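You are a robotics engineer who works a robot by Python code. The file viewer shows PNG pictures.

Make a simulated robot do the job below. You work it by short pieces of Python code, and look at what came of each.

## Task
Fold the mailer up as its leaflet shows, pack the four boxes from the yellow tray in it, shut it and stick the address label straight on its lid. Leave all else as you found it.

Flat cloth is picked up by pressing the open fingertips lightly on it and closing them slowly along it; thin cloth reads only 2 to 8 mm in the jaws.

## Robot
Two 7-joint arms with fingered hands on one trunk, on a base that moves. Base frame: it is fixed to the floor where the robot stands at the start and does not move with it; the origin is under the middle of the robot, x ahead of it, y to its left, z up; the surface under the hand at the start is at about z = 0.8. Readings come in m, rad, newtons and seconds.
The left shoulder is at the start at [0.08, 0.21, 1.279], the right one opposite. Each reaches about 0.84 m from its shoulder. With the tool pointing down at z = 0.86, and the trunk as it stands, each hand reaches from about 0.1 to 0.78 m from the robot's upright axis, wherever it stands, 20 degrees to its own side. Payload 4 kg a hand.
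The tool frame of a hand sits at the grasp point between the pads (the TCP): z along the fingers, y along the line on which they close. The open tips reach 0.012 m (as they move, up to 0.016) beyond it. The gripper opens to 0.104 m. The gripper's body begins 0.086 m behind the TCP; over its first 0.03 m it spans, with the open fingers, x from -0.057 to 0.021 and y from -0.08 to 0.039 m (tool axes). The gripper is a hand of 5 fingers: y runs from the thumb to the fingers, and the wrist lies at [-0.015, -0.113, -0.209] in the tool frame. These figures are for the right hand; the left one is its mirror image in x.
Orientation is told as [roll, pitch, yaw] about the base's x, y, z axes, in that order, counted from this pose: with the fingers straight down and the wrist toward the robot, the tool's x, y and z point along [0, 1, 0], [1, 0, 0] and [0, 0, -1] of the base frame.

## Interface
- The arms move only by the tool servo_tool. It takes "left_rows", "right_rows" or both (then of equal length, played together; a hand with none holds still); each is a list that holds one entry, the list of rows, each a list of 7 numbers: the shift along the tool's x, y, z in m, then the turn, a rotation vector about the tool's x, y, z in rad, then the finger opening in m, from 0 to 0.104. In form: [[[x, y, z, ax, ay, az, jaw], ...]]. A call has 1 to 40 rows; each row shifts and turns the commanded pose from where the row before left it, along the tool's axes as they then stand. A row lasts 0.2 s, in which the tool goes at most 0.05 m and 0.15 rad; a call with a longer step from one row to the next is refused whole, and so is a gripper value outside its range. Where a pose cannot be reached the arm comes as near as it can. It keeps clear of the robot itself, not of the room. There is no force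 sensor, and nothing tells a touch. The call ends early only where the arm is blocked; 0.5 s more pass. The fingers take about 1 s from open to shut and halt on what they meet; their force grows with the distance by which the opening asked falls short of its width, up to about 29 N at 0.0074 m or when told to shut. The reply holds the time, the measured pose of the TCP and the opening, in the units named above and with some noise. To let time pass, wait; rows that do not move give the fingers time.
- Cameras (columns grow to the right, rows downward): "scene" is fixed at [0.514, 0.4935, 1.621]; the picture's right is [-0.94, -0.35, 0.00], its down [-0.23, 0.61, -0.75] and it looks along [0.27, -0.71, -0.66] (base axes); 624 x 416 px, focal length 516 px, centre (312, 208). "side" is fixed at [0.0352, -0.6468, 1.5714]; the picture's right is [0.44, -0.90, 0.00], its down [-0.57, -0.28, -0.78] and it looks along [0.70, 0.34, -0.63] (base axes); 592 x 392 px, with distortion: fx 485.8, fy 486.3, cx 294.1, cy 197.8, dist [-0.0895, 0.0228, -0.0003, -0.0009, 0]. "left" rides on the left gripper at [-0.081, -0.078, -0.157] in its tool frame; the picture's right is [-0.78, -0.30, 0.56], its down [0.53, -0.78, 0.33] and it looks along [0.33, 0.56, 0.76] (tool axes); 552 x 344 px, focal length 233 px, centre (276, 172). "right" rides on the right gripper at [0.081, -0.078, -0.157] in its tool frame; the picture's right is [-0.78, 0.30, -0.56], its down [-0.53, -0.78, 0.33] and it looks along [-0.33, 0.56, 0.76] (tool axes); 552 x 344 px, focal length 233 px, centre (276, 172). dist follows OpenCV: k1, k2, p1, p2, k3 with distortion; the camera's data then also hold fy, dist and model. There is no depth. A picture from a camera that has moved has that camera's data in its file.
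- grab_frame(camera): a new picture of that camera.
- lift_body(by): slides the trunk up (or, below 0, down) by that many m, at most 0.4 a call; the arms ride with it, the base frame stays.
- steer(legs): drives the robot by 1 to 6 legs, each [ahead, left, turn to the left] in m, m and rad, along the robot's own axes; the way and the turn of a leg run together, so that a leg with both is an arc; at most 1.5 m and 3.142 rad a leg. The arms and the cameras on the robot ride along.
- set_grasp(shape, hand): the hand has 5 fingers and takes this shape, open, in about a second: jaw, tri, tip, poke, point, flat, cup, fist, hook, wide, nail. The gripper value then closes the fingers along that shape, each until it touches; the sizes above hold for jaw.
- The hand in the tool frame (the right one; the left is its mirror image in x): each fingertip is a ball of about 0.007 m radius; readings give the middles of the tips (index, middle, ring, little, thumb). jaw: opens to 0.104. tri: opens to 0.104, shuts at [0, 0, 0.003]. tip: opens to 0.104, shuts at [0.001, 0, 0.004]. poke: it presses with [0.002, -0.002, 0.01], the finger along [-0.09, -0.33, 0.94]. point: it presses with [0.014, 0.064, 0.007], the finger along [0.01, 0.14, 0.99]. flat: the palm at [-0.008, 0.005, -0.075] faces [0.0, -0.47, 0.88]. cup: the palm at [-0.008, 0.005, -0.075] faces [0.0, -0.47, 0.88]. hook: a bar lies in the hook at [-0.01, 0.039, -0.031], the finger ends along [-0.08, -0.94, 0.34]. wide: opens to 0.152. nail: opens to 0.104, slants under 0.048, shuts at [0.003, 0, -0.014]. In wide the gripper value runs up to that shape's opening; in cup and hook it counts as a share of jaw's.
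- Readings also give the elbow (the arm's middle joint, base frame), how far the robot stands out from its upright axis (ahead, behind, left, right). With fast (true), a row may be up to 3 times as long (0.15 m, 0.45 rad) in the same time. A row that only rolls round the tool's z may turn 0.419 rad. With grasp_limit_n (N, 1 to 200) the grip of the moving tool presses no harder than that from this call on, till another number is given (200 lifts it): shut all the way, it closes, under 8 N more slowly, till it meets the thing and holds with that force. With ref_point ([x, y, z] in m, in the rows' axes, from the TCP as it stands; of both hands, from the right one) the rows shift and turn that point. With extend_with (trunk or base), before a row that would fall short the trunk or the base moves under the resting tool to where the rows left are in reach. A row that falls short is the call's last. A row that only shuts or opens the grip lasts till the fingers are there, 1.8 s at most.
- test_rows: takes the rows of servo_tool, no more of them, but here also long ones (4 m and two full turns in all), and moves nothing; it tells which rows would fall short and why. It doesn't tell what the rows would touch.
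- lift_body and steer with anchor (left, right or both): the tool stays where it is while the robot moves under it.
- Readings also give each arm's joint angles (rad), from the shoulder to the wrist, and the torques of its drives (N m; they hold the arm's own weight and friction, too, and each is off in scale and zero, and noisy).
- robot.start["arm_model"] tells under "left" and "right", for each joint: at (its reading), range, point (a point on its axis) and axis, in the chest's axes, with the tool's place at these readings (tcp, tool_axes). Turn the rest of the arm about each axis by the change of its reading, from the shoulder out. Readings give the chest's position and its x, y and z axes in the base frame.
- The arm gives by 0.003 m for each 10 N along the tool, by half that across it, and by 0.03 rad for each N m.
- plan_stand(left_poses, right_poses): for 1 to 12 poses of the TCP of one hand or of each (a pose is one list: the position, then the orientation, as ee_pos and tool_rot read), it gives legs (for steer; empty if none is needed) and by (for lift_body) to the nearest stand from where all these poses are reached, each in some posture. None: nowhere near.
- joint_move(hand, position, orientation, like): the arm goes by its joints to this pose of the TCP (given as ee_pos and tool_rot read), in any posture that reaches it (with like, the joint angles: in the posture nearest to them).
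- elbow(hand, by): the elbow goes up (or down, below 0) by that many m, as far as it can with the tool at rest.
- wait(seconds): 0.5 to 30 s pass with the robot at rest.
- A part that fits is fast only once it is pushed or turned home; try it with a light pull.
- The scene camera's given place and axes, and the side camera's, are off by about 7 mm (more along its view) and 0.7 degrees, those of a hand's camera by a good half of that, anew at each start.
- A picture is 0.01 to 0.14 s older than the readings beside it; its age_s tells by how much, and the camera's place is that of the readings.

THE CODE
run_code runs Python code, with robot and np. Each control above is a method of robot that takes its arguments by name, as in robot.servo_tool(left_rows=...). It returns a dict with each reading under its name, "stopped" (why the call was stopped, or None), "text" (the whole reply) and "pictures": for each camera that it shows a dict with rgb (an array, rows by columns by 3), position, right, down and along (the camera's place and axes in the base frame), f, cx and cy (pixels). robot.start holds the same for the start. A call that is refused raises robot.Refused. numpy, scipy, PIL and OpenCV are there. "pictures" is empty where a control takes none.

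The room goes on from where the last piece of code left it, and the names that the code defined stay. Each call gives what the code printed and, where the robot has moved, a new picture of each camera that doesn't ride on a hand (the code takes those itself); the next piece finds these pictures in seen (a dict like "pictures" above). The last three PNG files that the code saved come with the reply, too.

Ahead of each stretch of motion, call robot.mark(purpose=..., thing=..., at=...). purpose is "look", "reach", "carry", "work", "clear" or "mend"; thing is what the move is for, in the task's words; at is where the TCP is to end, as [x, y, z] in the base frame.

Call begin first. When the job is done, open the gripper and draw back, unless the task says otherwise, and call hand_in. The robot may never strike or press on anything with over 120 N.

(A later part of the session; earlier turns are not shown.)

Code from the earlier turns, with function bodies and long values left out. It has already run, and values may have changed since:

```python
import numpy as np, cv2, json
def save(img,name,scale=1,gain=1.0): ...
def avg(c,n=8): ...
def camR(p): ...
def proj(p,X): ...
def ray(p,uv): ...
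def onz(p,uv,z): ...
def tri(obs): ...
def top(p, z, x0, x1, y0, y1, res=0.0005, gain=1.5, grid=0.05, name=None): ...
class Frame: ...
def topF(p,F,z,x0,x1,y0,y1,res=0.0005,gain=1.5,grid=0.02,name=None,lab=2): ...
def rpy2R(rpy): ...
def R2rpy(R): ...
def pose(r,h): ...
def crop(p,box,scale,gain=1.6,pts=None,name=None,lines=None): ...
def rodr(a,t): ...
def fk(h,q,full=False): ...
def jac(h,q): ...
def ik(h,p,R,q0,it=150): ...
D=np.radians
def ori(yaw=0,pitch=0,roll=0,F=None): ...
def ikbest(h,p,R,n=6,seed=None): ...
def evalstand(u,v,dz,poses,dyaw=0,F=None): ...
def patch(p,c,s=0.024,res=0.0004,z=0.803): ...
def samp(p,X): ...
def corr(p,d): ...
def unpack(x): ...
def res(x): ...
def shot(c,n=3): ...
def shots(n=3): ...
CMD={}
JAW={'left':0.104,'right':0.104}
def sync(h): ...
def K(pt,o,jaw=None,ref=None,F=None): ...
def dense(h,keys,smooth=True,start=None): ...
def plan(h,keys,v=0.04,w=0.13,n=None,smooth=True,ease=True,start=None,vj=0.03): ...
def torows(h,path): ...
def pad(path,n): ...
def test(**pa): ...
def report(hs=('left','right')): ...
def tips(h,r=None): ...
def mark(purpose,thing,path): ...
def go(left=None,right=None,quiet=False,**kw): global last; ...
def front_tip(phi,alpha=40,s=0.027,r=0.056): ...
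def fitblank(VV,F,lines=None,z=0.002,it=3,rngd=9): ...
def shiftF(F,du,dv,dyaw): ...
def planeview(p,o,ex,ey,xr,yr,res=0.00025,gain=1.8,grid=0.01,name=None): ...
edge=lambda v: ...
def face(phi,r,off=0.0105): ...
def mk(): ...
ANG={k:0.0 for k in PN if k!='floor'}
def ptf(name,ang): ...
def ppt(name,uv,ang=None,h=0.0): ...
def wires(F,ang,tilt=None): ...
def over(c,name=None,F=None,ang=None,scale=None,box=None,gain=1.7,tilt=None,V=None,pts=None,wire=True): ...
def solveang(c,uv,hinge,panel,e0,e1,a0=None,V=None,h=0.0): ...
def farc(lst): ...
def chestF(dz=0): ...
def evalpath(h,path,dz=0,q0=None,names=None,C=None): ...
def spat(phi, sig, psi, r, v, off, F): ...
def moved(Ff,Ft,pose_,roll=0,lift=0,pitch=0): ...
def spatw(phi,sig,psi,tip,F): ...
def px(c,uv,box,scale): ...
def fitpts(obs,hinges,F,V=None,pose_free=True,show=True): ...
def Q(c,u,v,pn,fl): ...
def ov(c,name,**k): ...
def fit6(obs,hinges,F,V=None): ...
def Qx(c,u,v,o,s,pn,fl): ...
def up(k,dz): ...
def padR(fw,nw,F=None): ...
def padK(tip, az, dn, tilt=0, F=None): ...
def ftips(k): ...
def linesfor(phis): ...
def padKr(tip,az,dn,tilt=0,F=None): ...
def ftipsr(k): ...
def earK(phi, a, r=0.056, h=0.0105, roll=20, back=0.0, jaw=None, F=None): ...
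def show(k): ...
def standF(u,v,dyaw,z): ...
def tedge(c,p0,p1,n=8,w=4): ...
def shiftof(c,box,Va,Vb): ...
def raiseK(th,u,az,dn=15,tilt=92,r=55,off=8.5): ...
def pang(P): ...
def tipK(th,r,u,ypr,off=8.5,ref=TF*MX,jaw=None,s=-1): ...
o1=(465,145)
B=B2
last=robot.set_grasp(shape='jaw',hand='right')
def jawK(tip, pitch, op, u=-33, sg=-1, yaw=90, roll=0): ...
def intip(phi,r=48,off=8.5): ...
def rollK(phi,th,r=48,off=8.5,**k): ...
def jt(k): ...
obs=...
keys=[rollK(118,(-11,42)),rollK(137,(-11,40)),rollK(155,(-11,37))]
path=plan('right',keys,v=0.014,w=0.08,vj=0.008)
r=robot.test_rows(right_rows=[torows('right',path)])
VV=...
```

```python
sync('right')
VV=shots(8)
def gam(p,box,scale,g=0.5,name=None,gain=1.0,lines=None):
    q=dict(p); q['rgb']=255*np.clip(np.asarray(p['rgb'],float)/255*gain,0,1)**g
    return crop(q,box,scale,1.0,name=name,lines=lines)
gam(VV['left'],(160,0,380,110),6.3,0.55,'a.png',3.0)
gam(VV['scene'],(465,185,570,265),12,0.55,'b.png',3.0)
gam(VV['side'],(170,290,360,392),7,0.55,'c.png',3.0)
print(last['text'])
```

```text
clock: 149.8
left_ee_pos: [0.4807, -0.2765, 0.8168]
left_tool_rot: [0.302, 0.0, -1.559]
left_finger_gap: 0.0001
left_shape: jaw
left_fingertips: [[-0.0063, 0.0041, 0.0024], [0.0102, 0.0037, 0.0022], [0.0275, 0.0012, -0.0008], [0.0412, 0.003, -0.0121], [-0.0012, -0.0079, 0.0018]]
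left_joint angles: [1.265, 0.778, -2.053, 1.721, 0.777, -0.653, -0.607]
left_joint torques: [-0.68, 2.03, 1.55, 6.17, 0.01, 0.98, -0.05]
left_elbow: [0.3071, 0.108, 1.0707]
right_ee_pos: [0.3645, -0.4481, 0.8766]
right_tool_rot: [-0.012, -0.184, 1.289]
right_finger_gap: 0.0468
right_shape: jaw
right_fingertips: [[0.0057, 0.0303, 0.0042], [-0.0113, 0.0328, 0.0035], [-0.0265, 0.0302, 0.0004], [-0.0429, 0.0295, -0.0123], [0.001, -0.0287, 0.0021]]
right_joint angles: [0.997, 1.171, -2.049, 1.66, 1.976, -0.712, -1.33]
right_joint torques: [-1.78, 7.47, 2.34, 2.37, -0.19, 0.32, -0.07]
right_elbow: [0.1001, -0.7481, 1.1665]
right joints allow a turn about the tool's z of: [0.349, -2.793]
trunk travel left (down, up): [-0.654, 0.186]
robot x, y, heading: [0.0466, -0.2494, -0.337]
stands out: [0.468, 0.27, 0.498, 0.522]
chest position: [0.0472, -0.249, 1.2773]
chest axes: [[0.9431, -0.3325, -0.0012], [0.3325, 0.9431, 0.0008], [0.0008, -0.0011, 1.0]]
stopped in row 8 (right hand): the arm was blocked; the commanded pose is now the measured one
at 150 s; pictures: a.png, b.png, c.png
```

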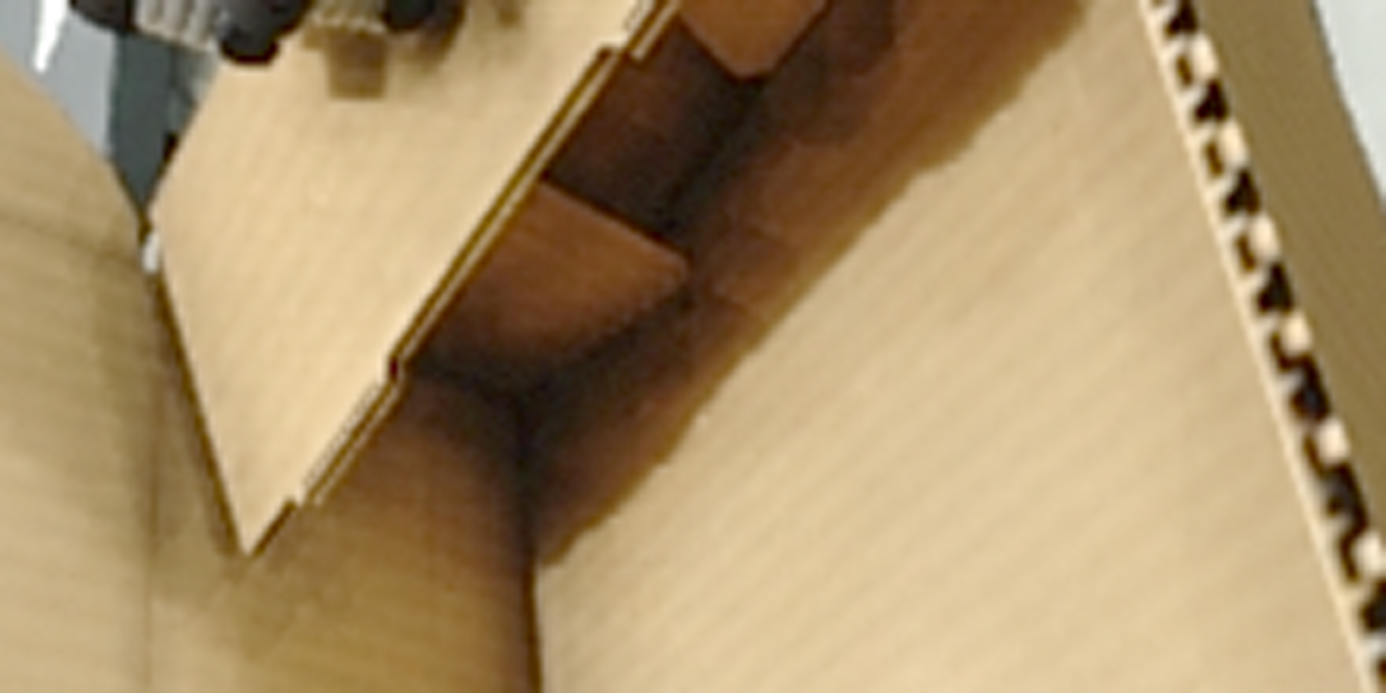

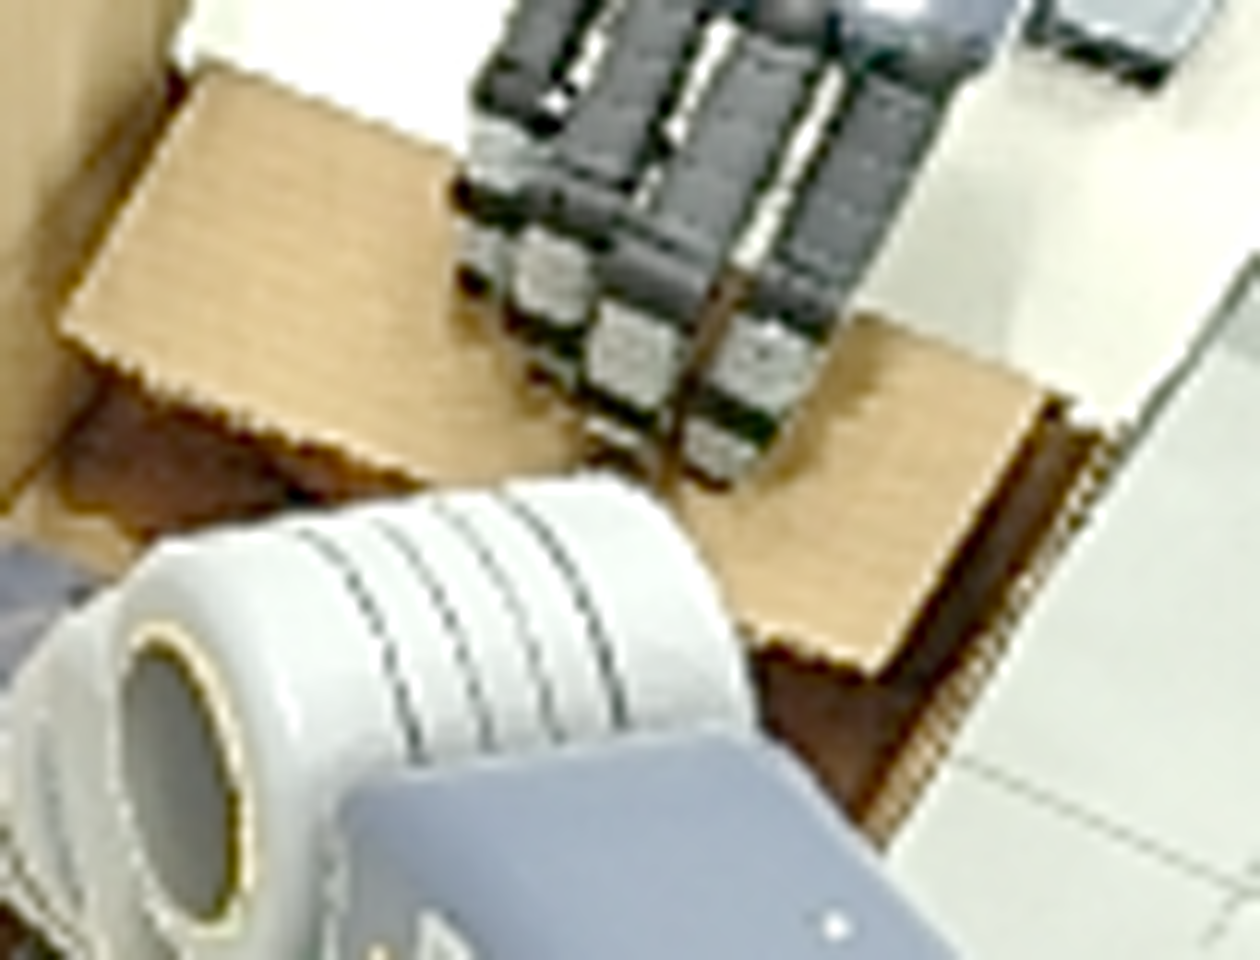

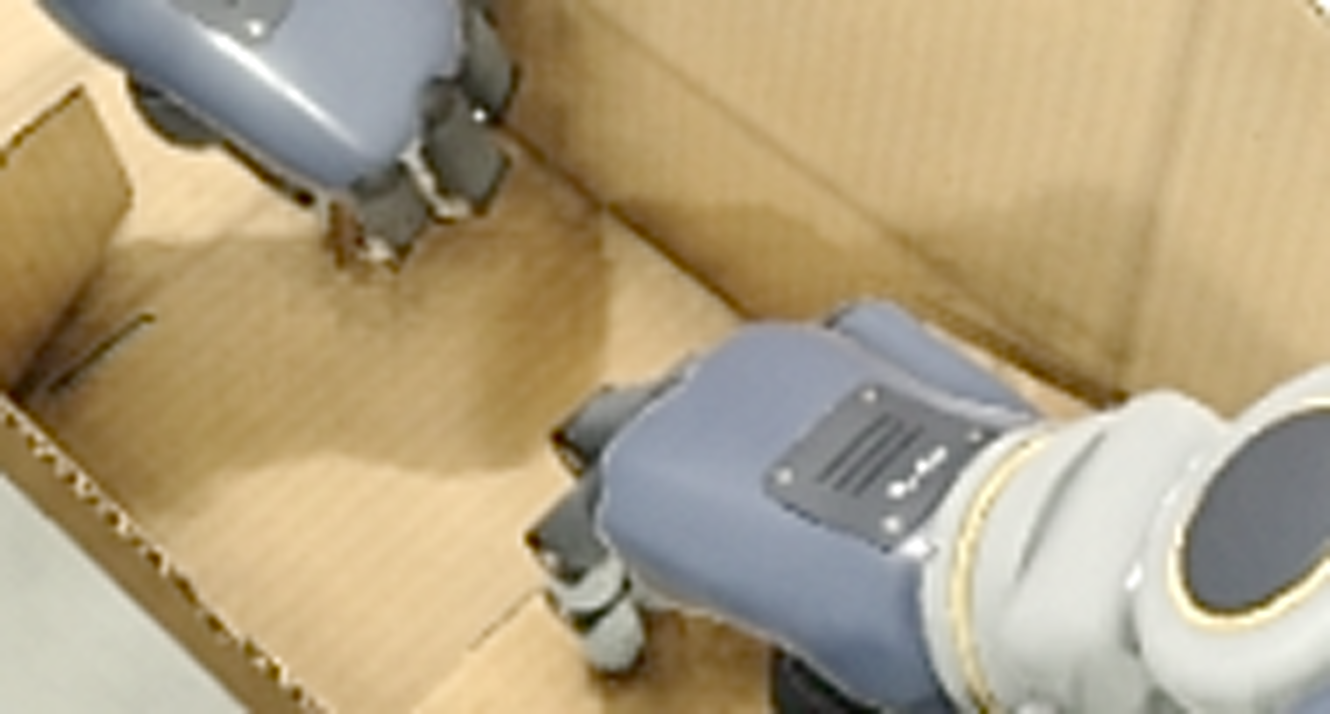

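```python
o3=(160,0); o4=(465,185)
ANG.update(spR=70,inR=30,front=85)
obs=[Qx('left',525,405,o3,6.3,'floor',(80,-124)),Qx('left',690,268,o3,6.3,'ebR',(85,-198)),Qx('left',745,78,o3,6.3,'efR',(-85,-198)),
Qx('left',248,553,o3,6.3,'inR',(75.5,-280)),Qx('left',150,215,o3,6.3,'inR',(79,-208.2)),
Qx('scene',60,328,o4,12,'inR',(75.5,-280)),Qx('scene',878,672,o4,12,'inR',(-75.5,-280)),Qx('scene',212,60,o4,12,'inR',(79,-208.2)),Qx('scene',1045,392,o4,12,'inR',(-79,-208.2)),
Qx('scene',1115,432,o4,12,'front',(-156.5,-122.4)),Q('right',484,495,'front',(-156.5,-122.4)),Q('right',673,143,'front',(-156.5,122.4)),Q('right',602,368,'inR',(-75.5,-280)),Q('right',420,605,'outR',(-83,-125.7)),Q('right',510,520,'outR',(-83,-201.2)),
Q('left',1038,508,'front',(-156.5,122.4)),Q('left',1135,560,'floor',(-83,125.7))]
B2=fitpts(obs,['outR','inR','spR','front','efR','ebR'],B)
ov('scene','a.png',F=B2); ov('side','b.png',F=B2); gam(VV['left'],(160,0,380,110),6.3,0.55,'c.png',3.0,lines=wires(B2,ANG))
```

```text
shift [3.  2.3] 0.15 {'outR': 89.8, 'inR': 37.5, 'spR': 64.9, 'front': 81.4, 'efR': 101.8, 'ebR': 115.9} res [1.2 2.4 1.  1.4 1.7 0.5 0.9 0.7 0.5 0.6 1.5 1.5 1.9 3.4 0.6 1.3 1.1]
at 150 s; pictures: a.png, b.png, c.png
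```

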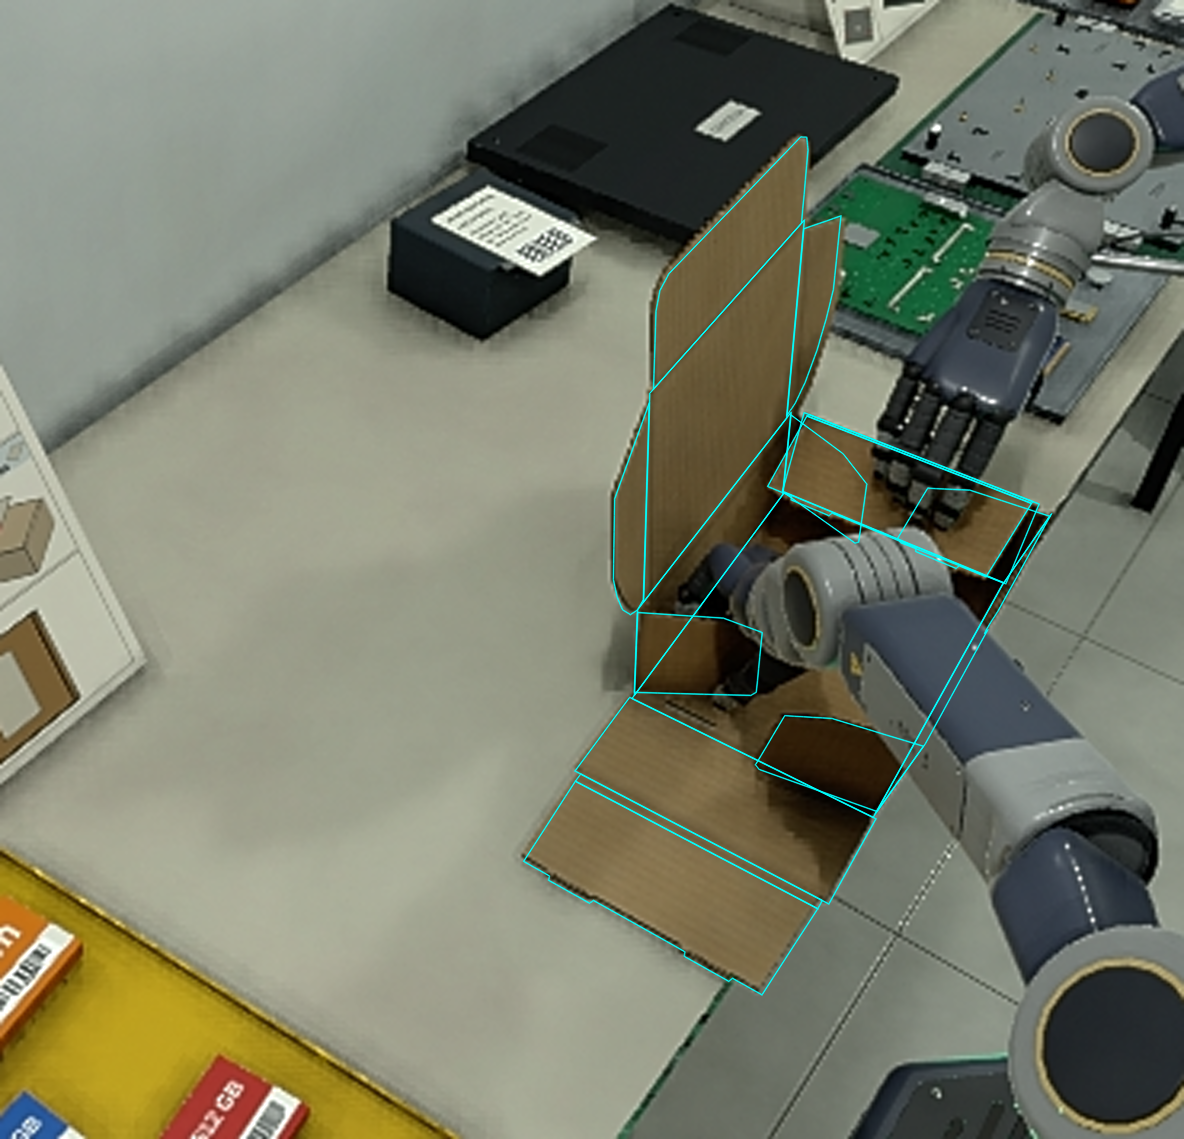

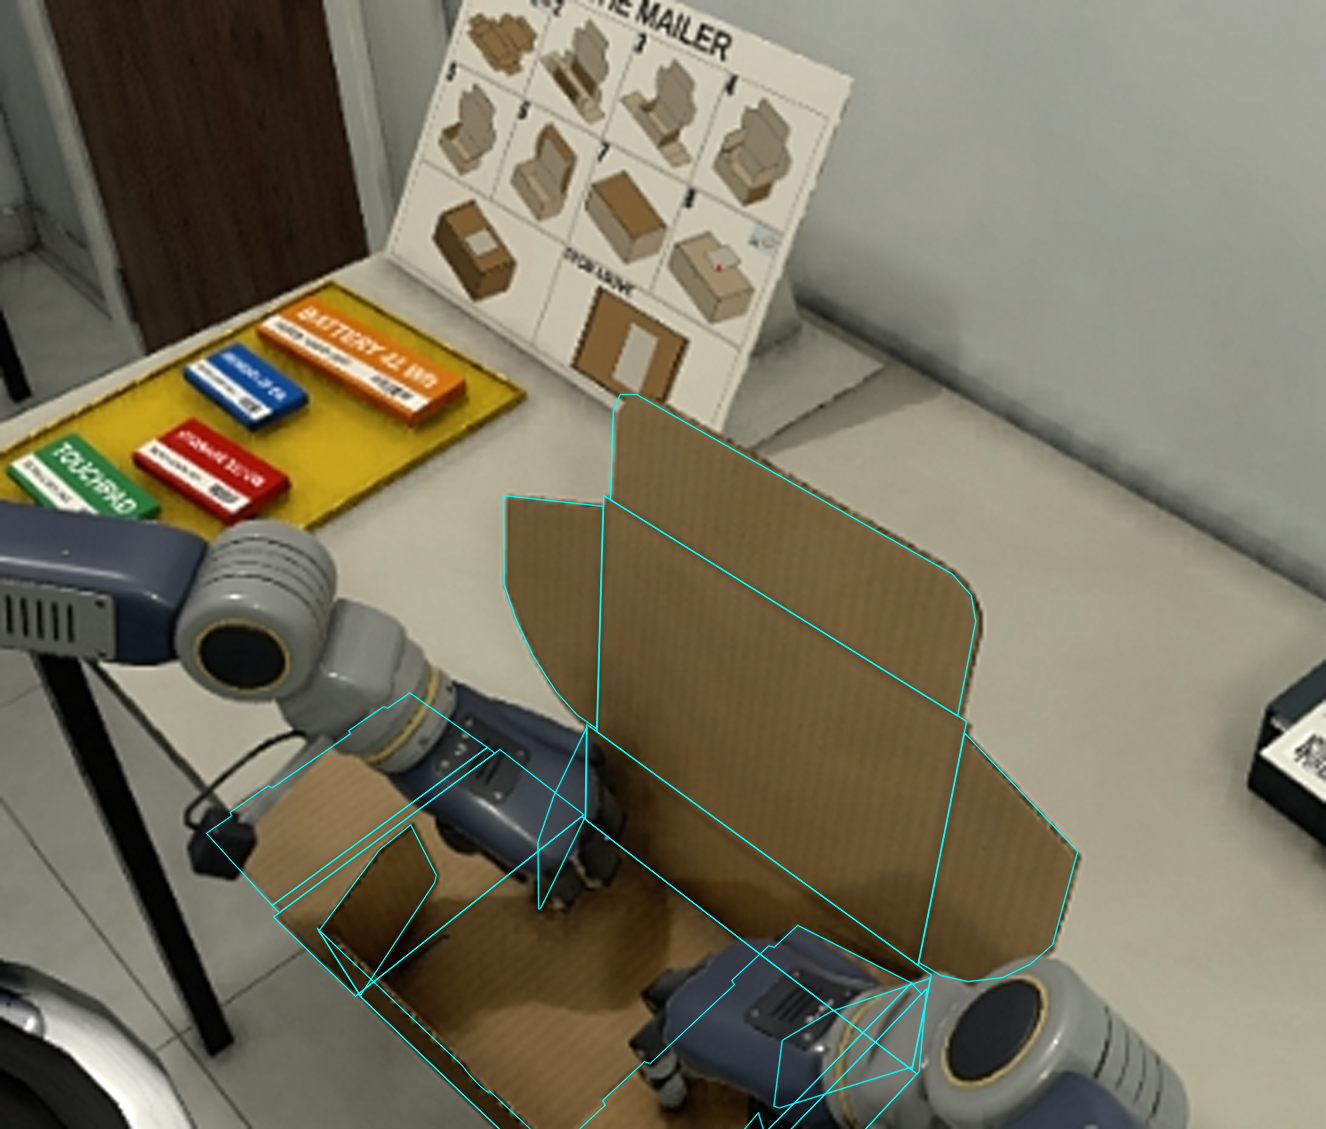

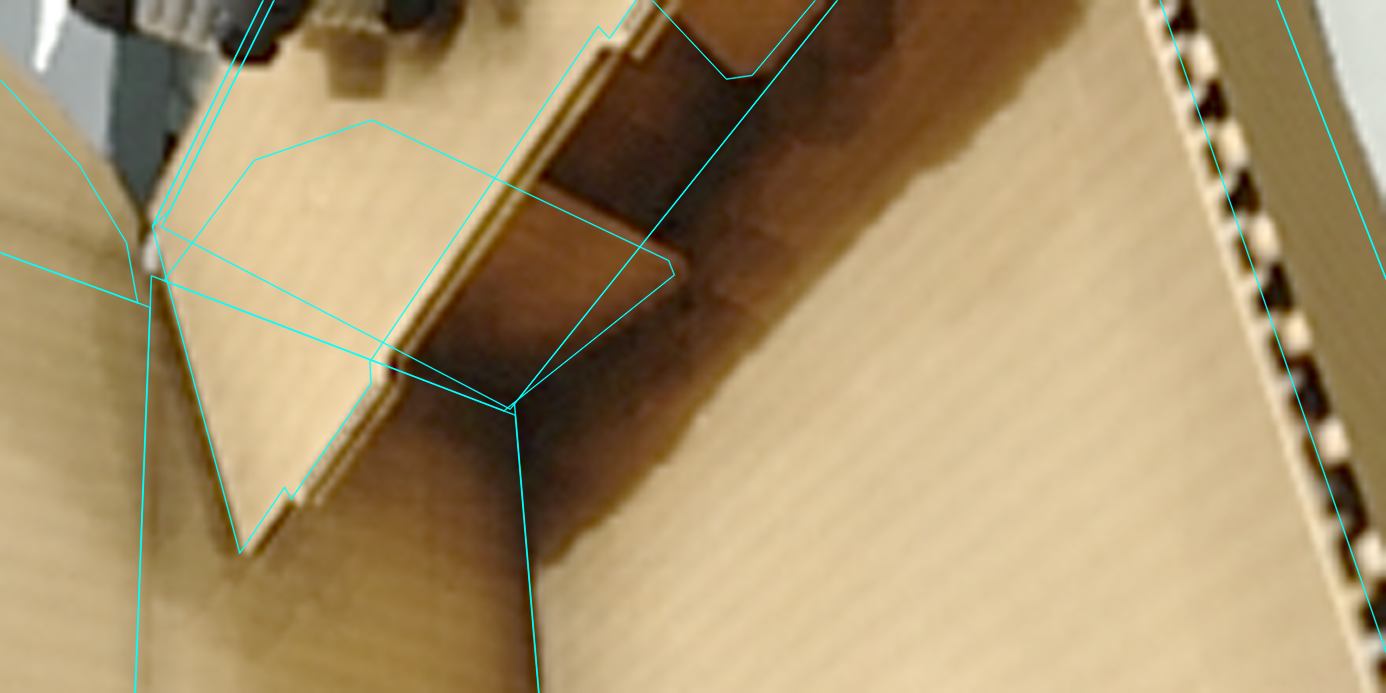

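```python
B=B2
p,R=pose(last,'left')
k0=(p+np.array([0,0,0.003]),R,0.0)
k1=(p-R[:,2]*0.012,R,0.022)
k2=(p-R[:,2]*0.075+B.R@np.array([-0.005,0.008,0]),R,0.04)
k3=K((-0.02,0.15,0.135),(-78,-8,12),jaw=0.05)
path=plan('left',[k0],v=0.02,ease=False)+plan('left',[k1,k2,k3],v=0.028,vj=0.02,start=k0)
for k in path: print((B.l(k[0])*1000).round(),round(k[2],3))
r=robot.test_rows(left_rows=[torows('left',path)]); print(r['text'][:60])
if 'every row is in reach' in r['text']:
    mark('clear','back-left ear of the mailer',path); go(left=path)
    print((B.l(tips('right'))*1000).round(1))
    VV=shots(4); ANG.update(ebL=80)
    ov('scene','a.png'); ov('side','b.png'); ov('left','c.png',gain=2.4)
```

```text
[33. 93. 20.] 0.0
[31. 93. 23.] 0.011
[26. 92. 37.] 0.026
[17. 92. 60.] 0.032
[ 8. 94. 83.] 0.038
[ -0. 103. 104.] 0.043
[ -9. 121. 120.] 0.046
[-17. 141. 131.] 0.049
[-20. 150. 135.] 0.05
every row is in reach
left fingertips at the last pose, as n
t 152.7 chest z 1.2781
left tcp [-18.5 150.4 145.9] ypr [-77.6  -9.1  12.5] err [ 1.5  0.4 10.9] [-0.9 -0.8  0.4] gap 0.0486 q [ 1.59  1.14 -1.99  2.06  1.5  -0.73 -1.  ] tau [-0.15, 4.01, 3.3, 5.03, 0.29, 0.76, -0.01]
right tcp [ -32.6 -102.8   78.4] ypr [ 89.7 -10.7  -0.6] err [-0.6  0.9  1.8] [ 0.1  0.1 -0.1] gap 0.0351 q [ 1.    1.18 -2.05  1.66  1.98 -0.71 -1.32] tau [-2.02, 6.94, 0.85, 0.48, -0.82, -0.06, -0.14]
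[[ -38.2  -76.5   79.1]
 [ -22.1  -74.7   80.3]
 [  -5.   -82.5   82.7]
 [  10.5  -82.3   95. ]
 [ -33.8 -124.8   70.4]]
at 153 s; pictures: scene, side, a.png, b.png, c.png
```

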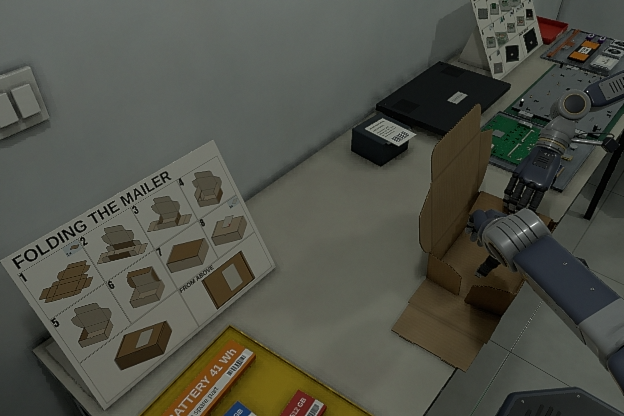

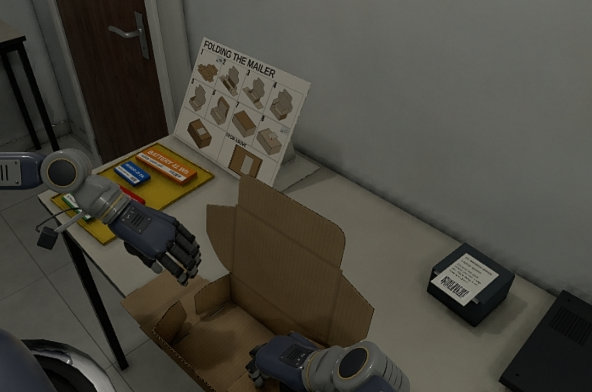

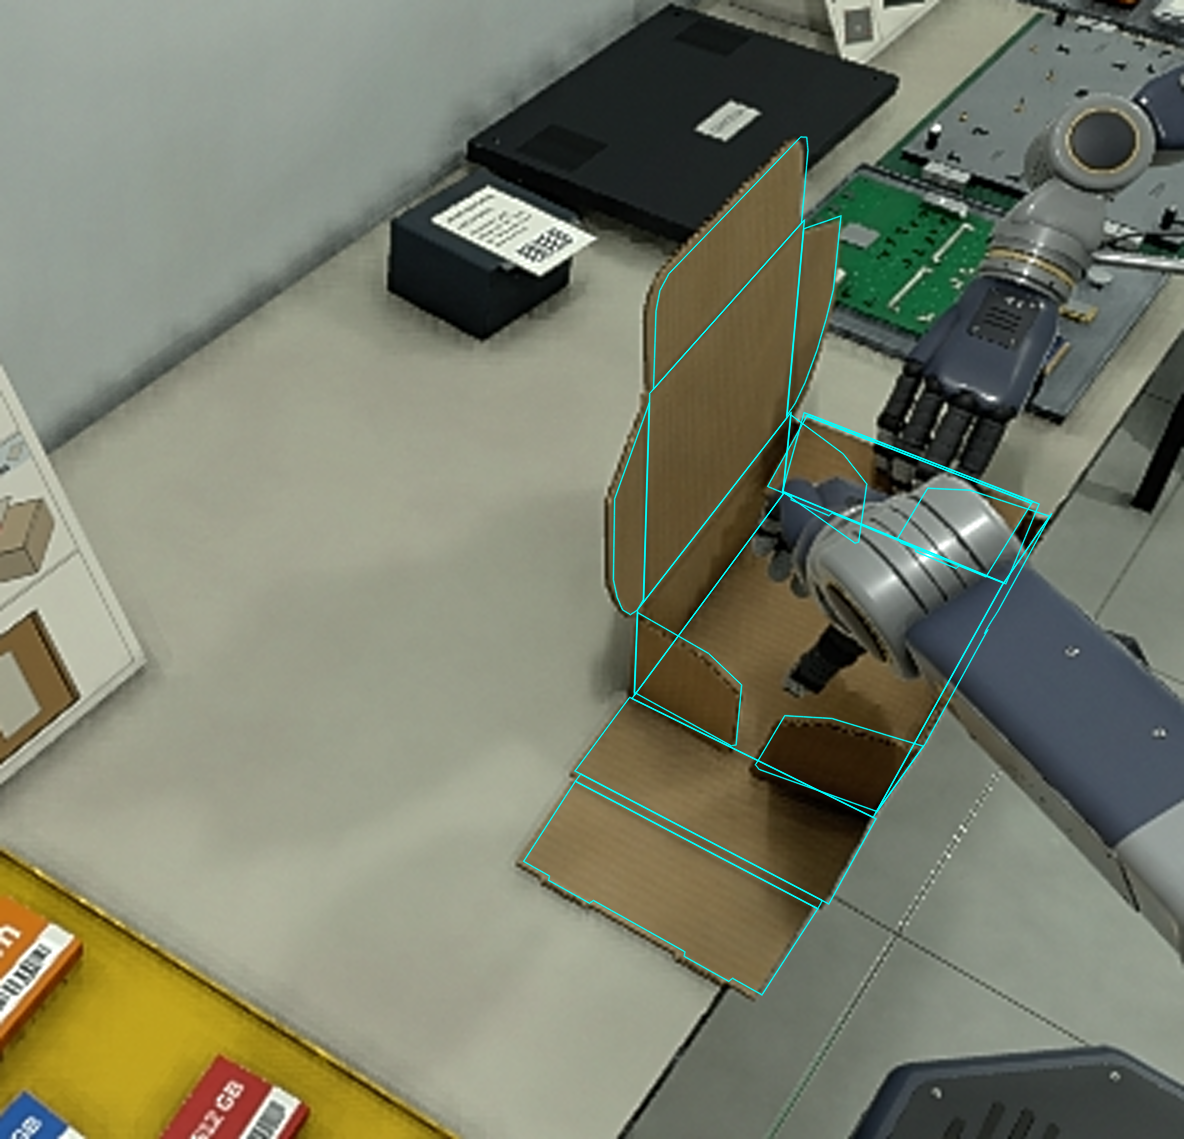

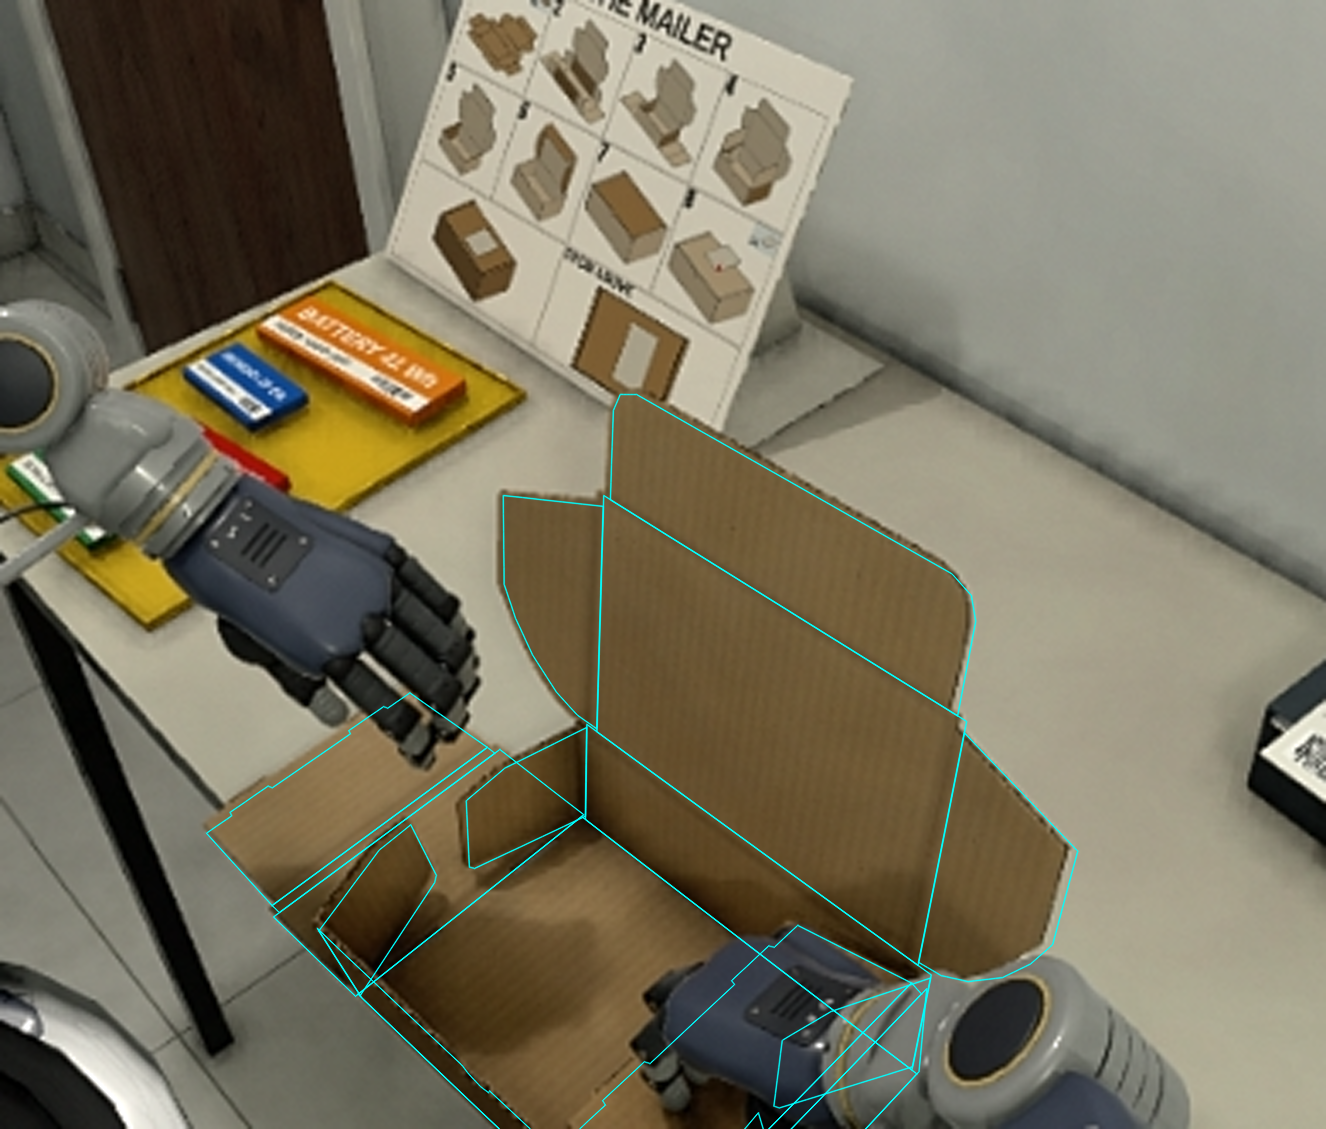

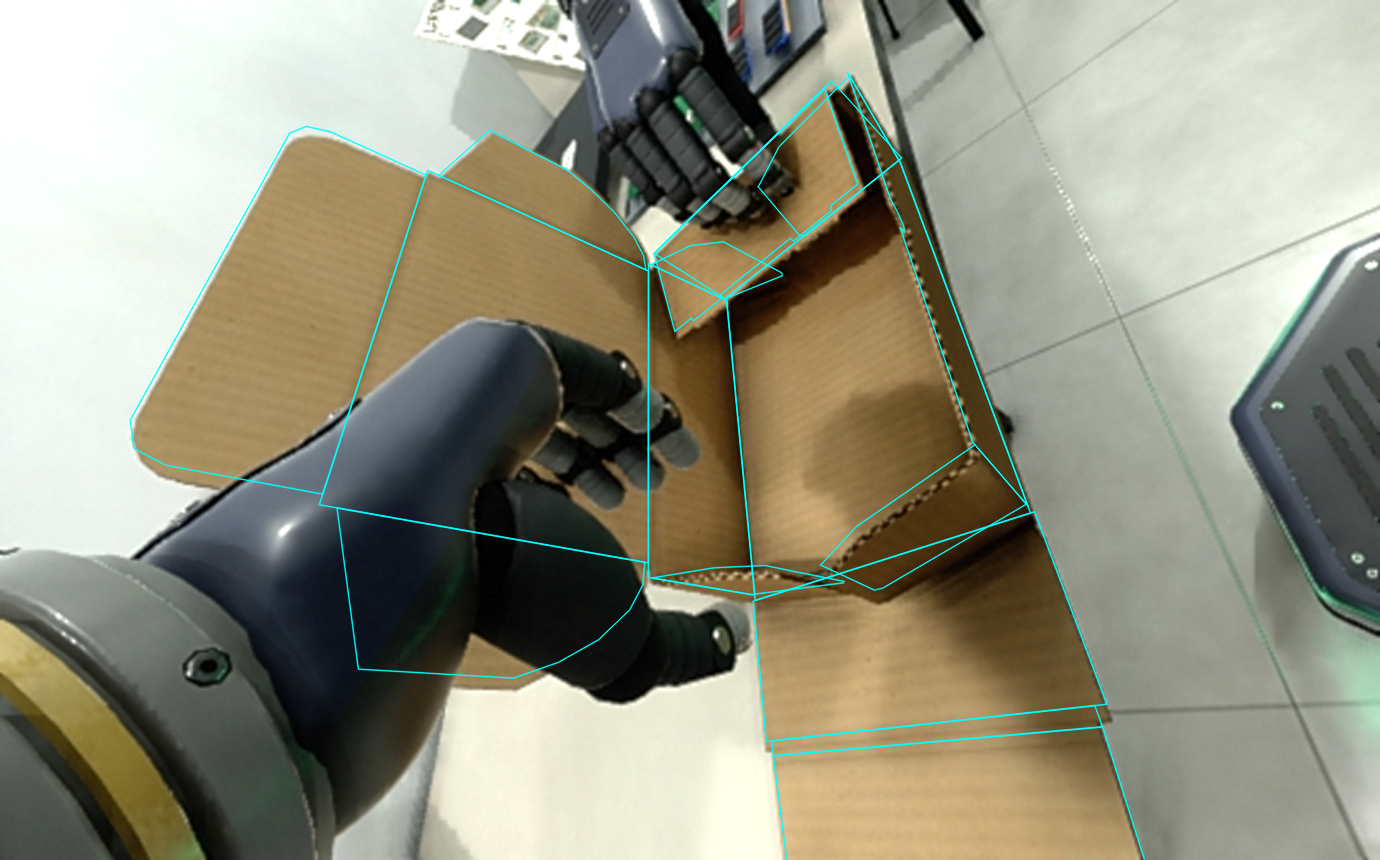

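```python
sync('left'); JAW['left']=0.05
obs=[Q('scene',518,863,'inL',(75.5,280)),Q('scene',755,997,'inL',(-75.5,280)),Q('scene',570,775,'outL',(83,201.2)),Q('left',1110,718,'outL',(-83,201.2)),Q('left',766,750,'outL',(83,201.2)),
Q('left',680,338,'inR',(75.5,-280)),Q('left',864,193,'inR',(-75.5,-280)),Q('left',652,265,'inR',(79,-208.2)),Q('left',828,93,'inR',(-79,-208.2)),Q('left',975,457,'front',(-156.5,122.4)),Q('left',849,80,'front',(-156.5,-122.4)),
Q('side',500,493,'dL',(287,180)),Q('side',1070,846,'dR',(287,-180)),Q('side',585,725,'back',(156.3,122.4)),Q('side',316,920,'front',(-156.5,122.4))]
B=fitpts(obs,['inR','front','back'],B)
T=B.l(tips('right'))*1000; print(T.round(1)); report(('right',))
print([intip(a).round(1) for a in (104,114,124,134)])
```

```text
shift [0.3 4.6] -0.2 {'inR': 41.7, 'front': 81.8, 'back': 82.4} res [0.6 0.8 0.3 0.4 0.3 0.2 0.1 3.1 0.9 0.8 1.3 0.8 0.3 1.7 0.9]
[[ -38.2  -81.2   79.1]
 [ -22.1  -79.4   80.3]
 [  -4.9  -87.1   82.7]
 [  10.6  -86.9   95. ]
 [ -33.6 -129.5   70.4]]
right tcp [ -32.4 -107.5   78.4] ypr [ 89.9 -10.7  -0.6] err [-0.6  0.9  1.8] [ 0.1  0.1 -0.1] gap 0.0351 q [ 1.    1.18 -2.05  1.66  1.98 -0.71 -1.32] tau [-2.02, 6.94, 0.85, 0.48, -0.82, -0.06, -0.14]
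[array([54.1, 77.9]), array([53.2, 69.1]), array([50.7, 60.5]), array([46.9, 52.5])]
at 153 s; pictures: none, as the robot has not moved
```

```python
def err(h): 
    p,R=pose(last,h); return (B.R.T@(p-CMD[h][0])*1000)
JAW['right']=0.031
mark('work','inner panel of the right side wall',[rollK(180,(-8,31),r=46)])
path=plan('right',[rollK(116,(-6,57),r=44,u=-32)],v=0.006,w=0.05,vj=0.01,ease=False)
print([ (jt(k),round(k[2],3)) for k in path])
go(right=path); print((B.l(tips('right'))*1000).round(1))
VV=shots(4); ov('left','a.png',gain=2.4); ov('side','b.png')
```

```text
[([[-21.0, -81.0, 73.0], [-32.0, -132.0, 65.0]], 0.036), ([[-21.0, -76.0, 69.0], [-32.0, -132.0, 59.0]], 0.042)]
t 153.6 chest z 1.2799
left tcp [-21.3 147.3 146.3] ypr [-77.4  -9.1  12.5] err [-2.   1.5  0.4] [0. 0. 0.] gap 0.0483 q [ 1.59  1.14 -1.99  2.06  1.5  -0.73 -1.01] tau [0.58, 3.53, 3.16, 5.44, 0.25, 0.94, -0.11]
right tcp [ -32.8 -101.9   76.3] ypr [ 89.7 -12.7   0. ] err [-0.8  2.6  9.3] [ 0.4 -0.  -0.3] gap 0.0427 q [ 1.    1.14 -2.04  1.63  2.02 -0.72 -1.38] tau [-1.56, 6.76, -2.85, -2.69, -2.14, -0.19, -0.13]
[[ -38.4  -73.3   78.5]
 [ -21.7  -78.6   81.8]
 [  -6.   -74.2   81.3]
 [   8.7  -75.1   95.1]
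 [ -32.7 -131.6   65.7]]
at 154 s; pictures: scene, side, a.png, b.png
```

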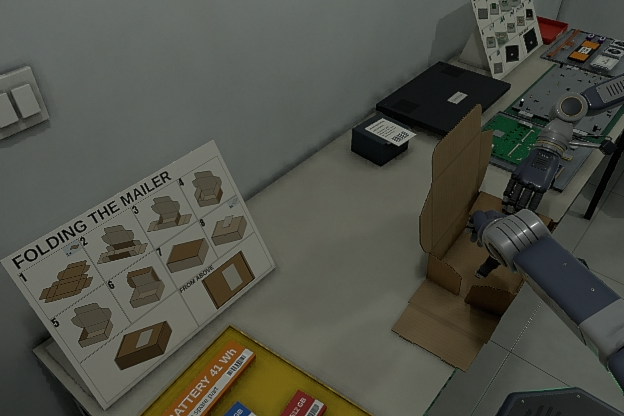

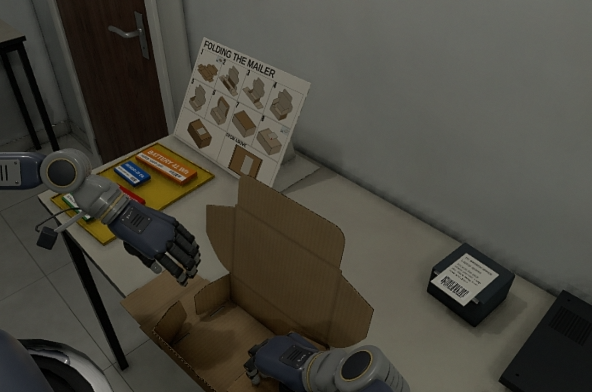

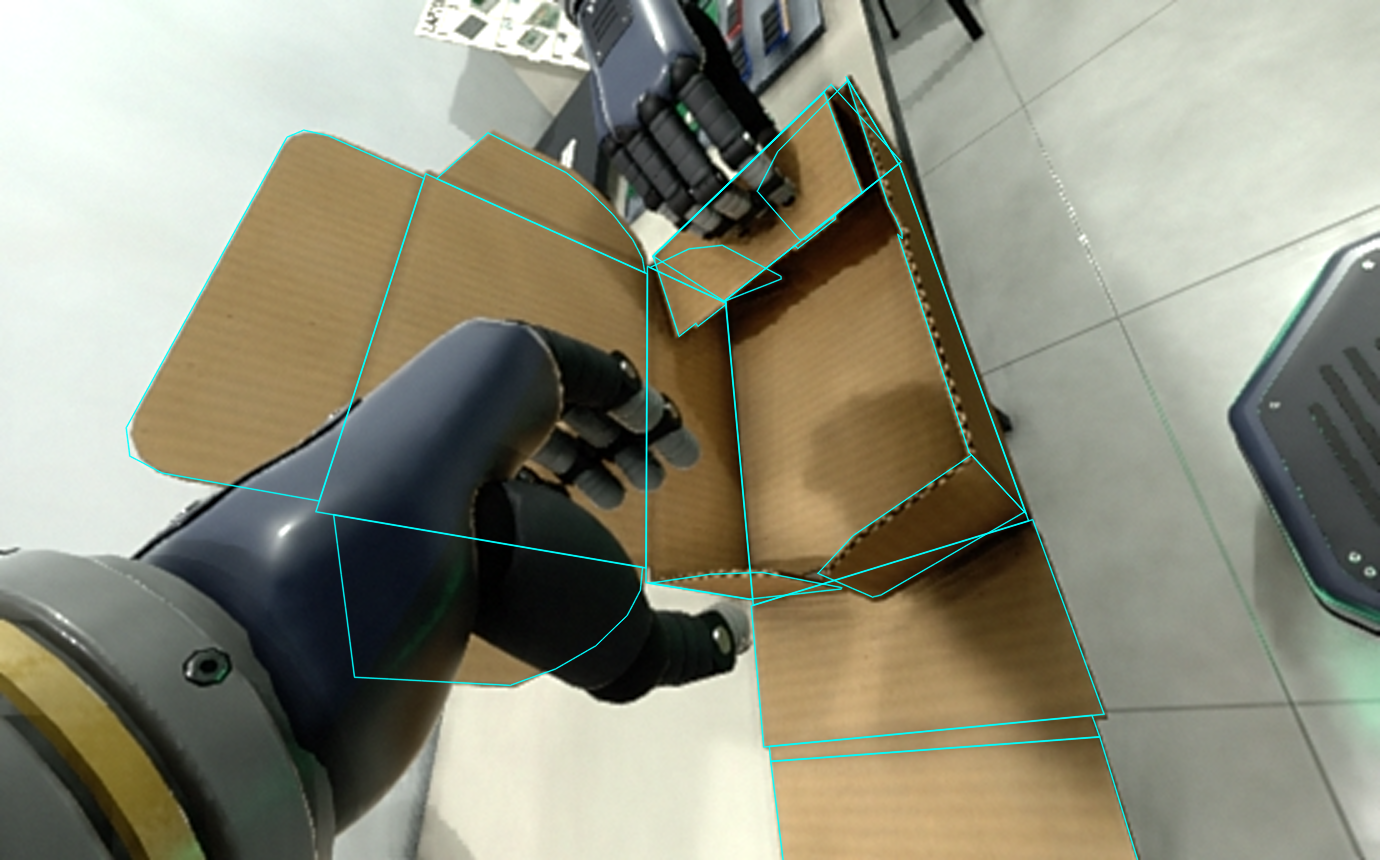

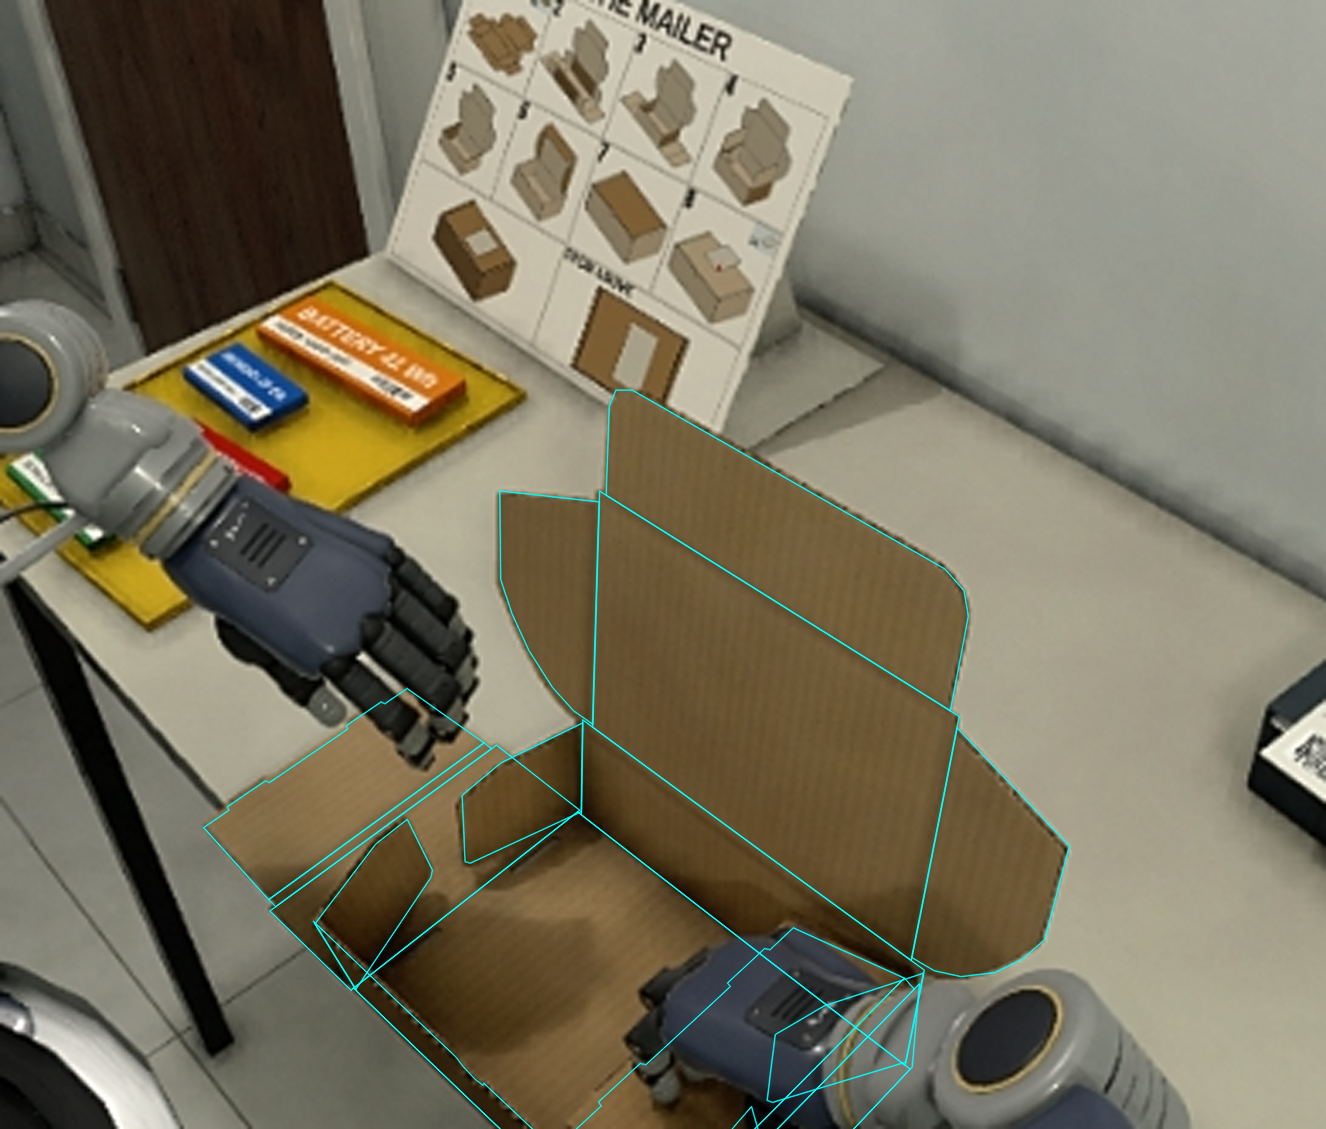

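```python
obs=[Q('side',457,797,'ebL',(139,199.2)),Q('side',463,862,'ebL',(85.5,198)),Q('side',497,762,'ebL',(150.5,175)),Q('scene',738,690,'ebL',(139,199.2)),Q('scene',733,745,'ebL',(85.5,198))]
_=fitpts(obs,['ebL'],B,pose_free=False)
for n,pts in (('ebL',[(154,122.4),(150.5,175),(139,199.2),(85,198)]),('efL',[(-154,122.4),(-150.5,175),(-139,199.2),(-85,198)])): print(n,(ppt(n,pts)*1000).round(1).tolist())
crop(VV['side'],(120,240,260,360),9,2.0,lines=wires(B,ANG),name='a.png')
```

```text
shift [-0.  0.] 0.0 {'ebL': 80.0} res [1.4 1.1 1.  0.6 1.3]
ebL [[90.9, 122.4, 73.6], [39.1, 131.5, 76.9], [14.0, 135.7, 68.7], [8.0, 135.5, 15.0]]
efL [[-91.7, 122.4, 73.5], [-41.3, 137.4, 77.2], [-16.7, 144.3, 69.1], [-10.1, 144.0, 15.5]]
at 154 s; pictures: a.png
```

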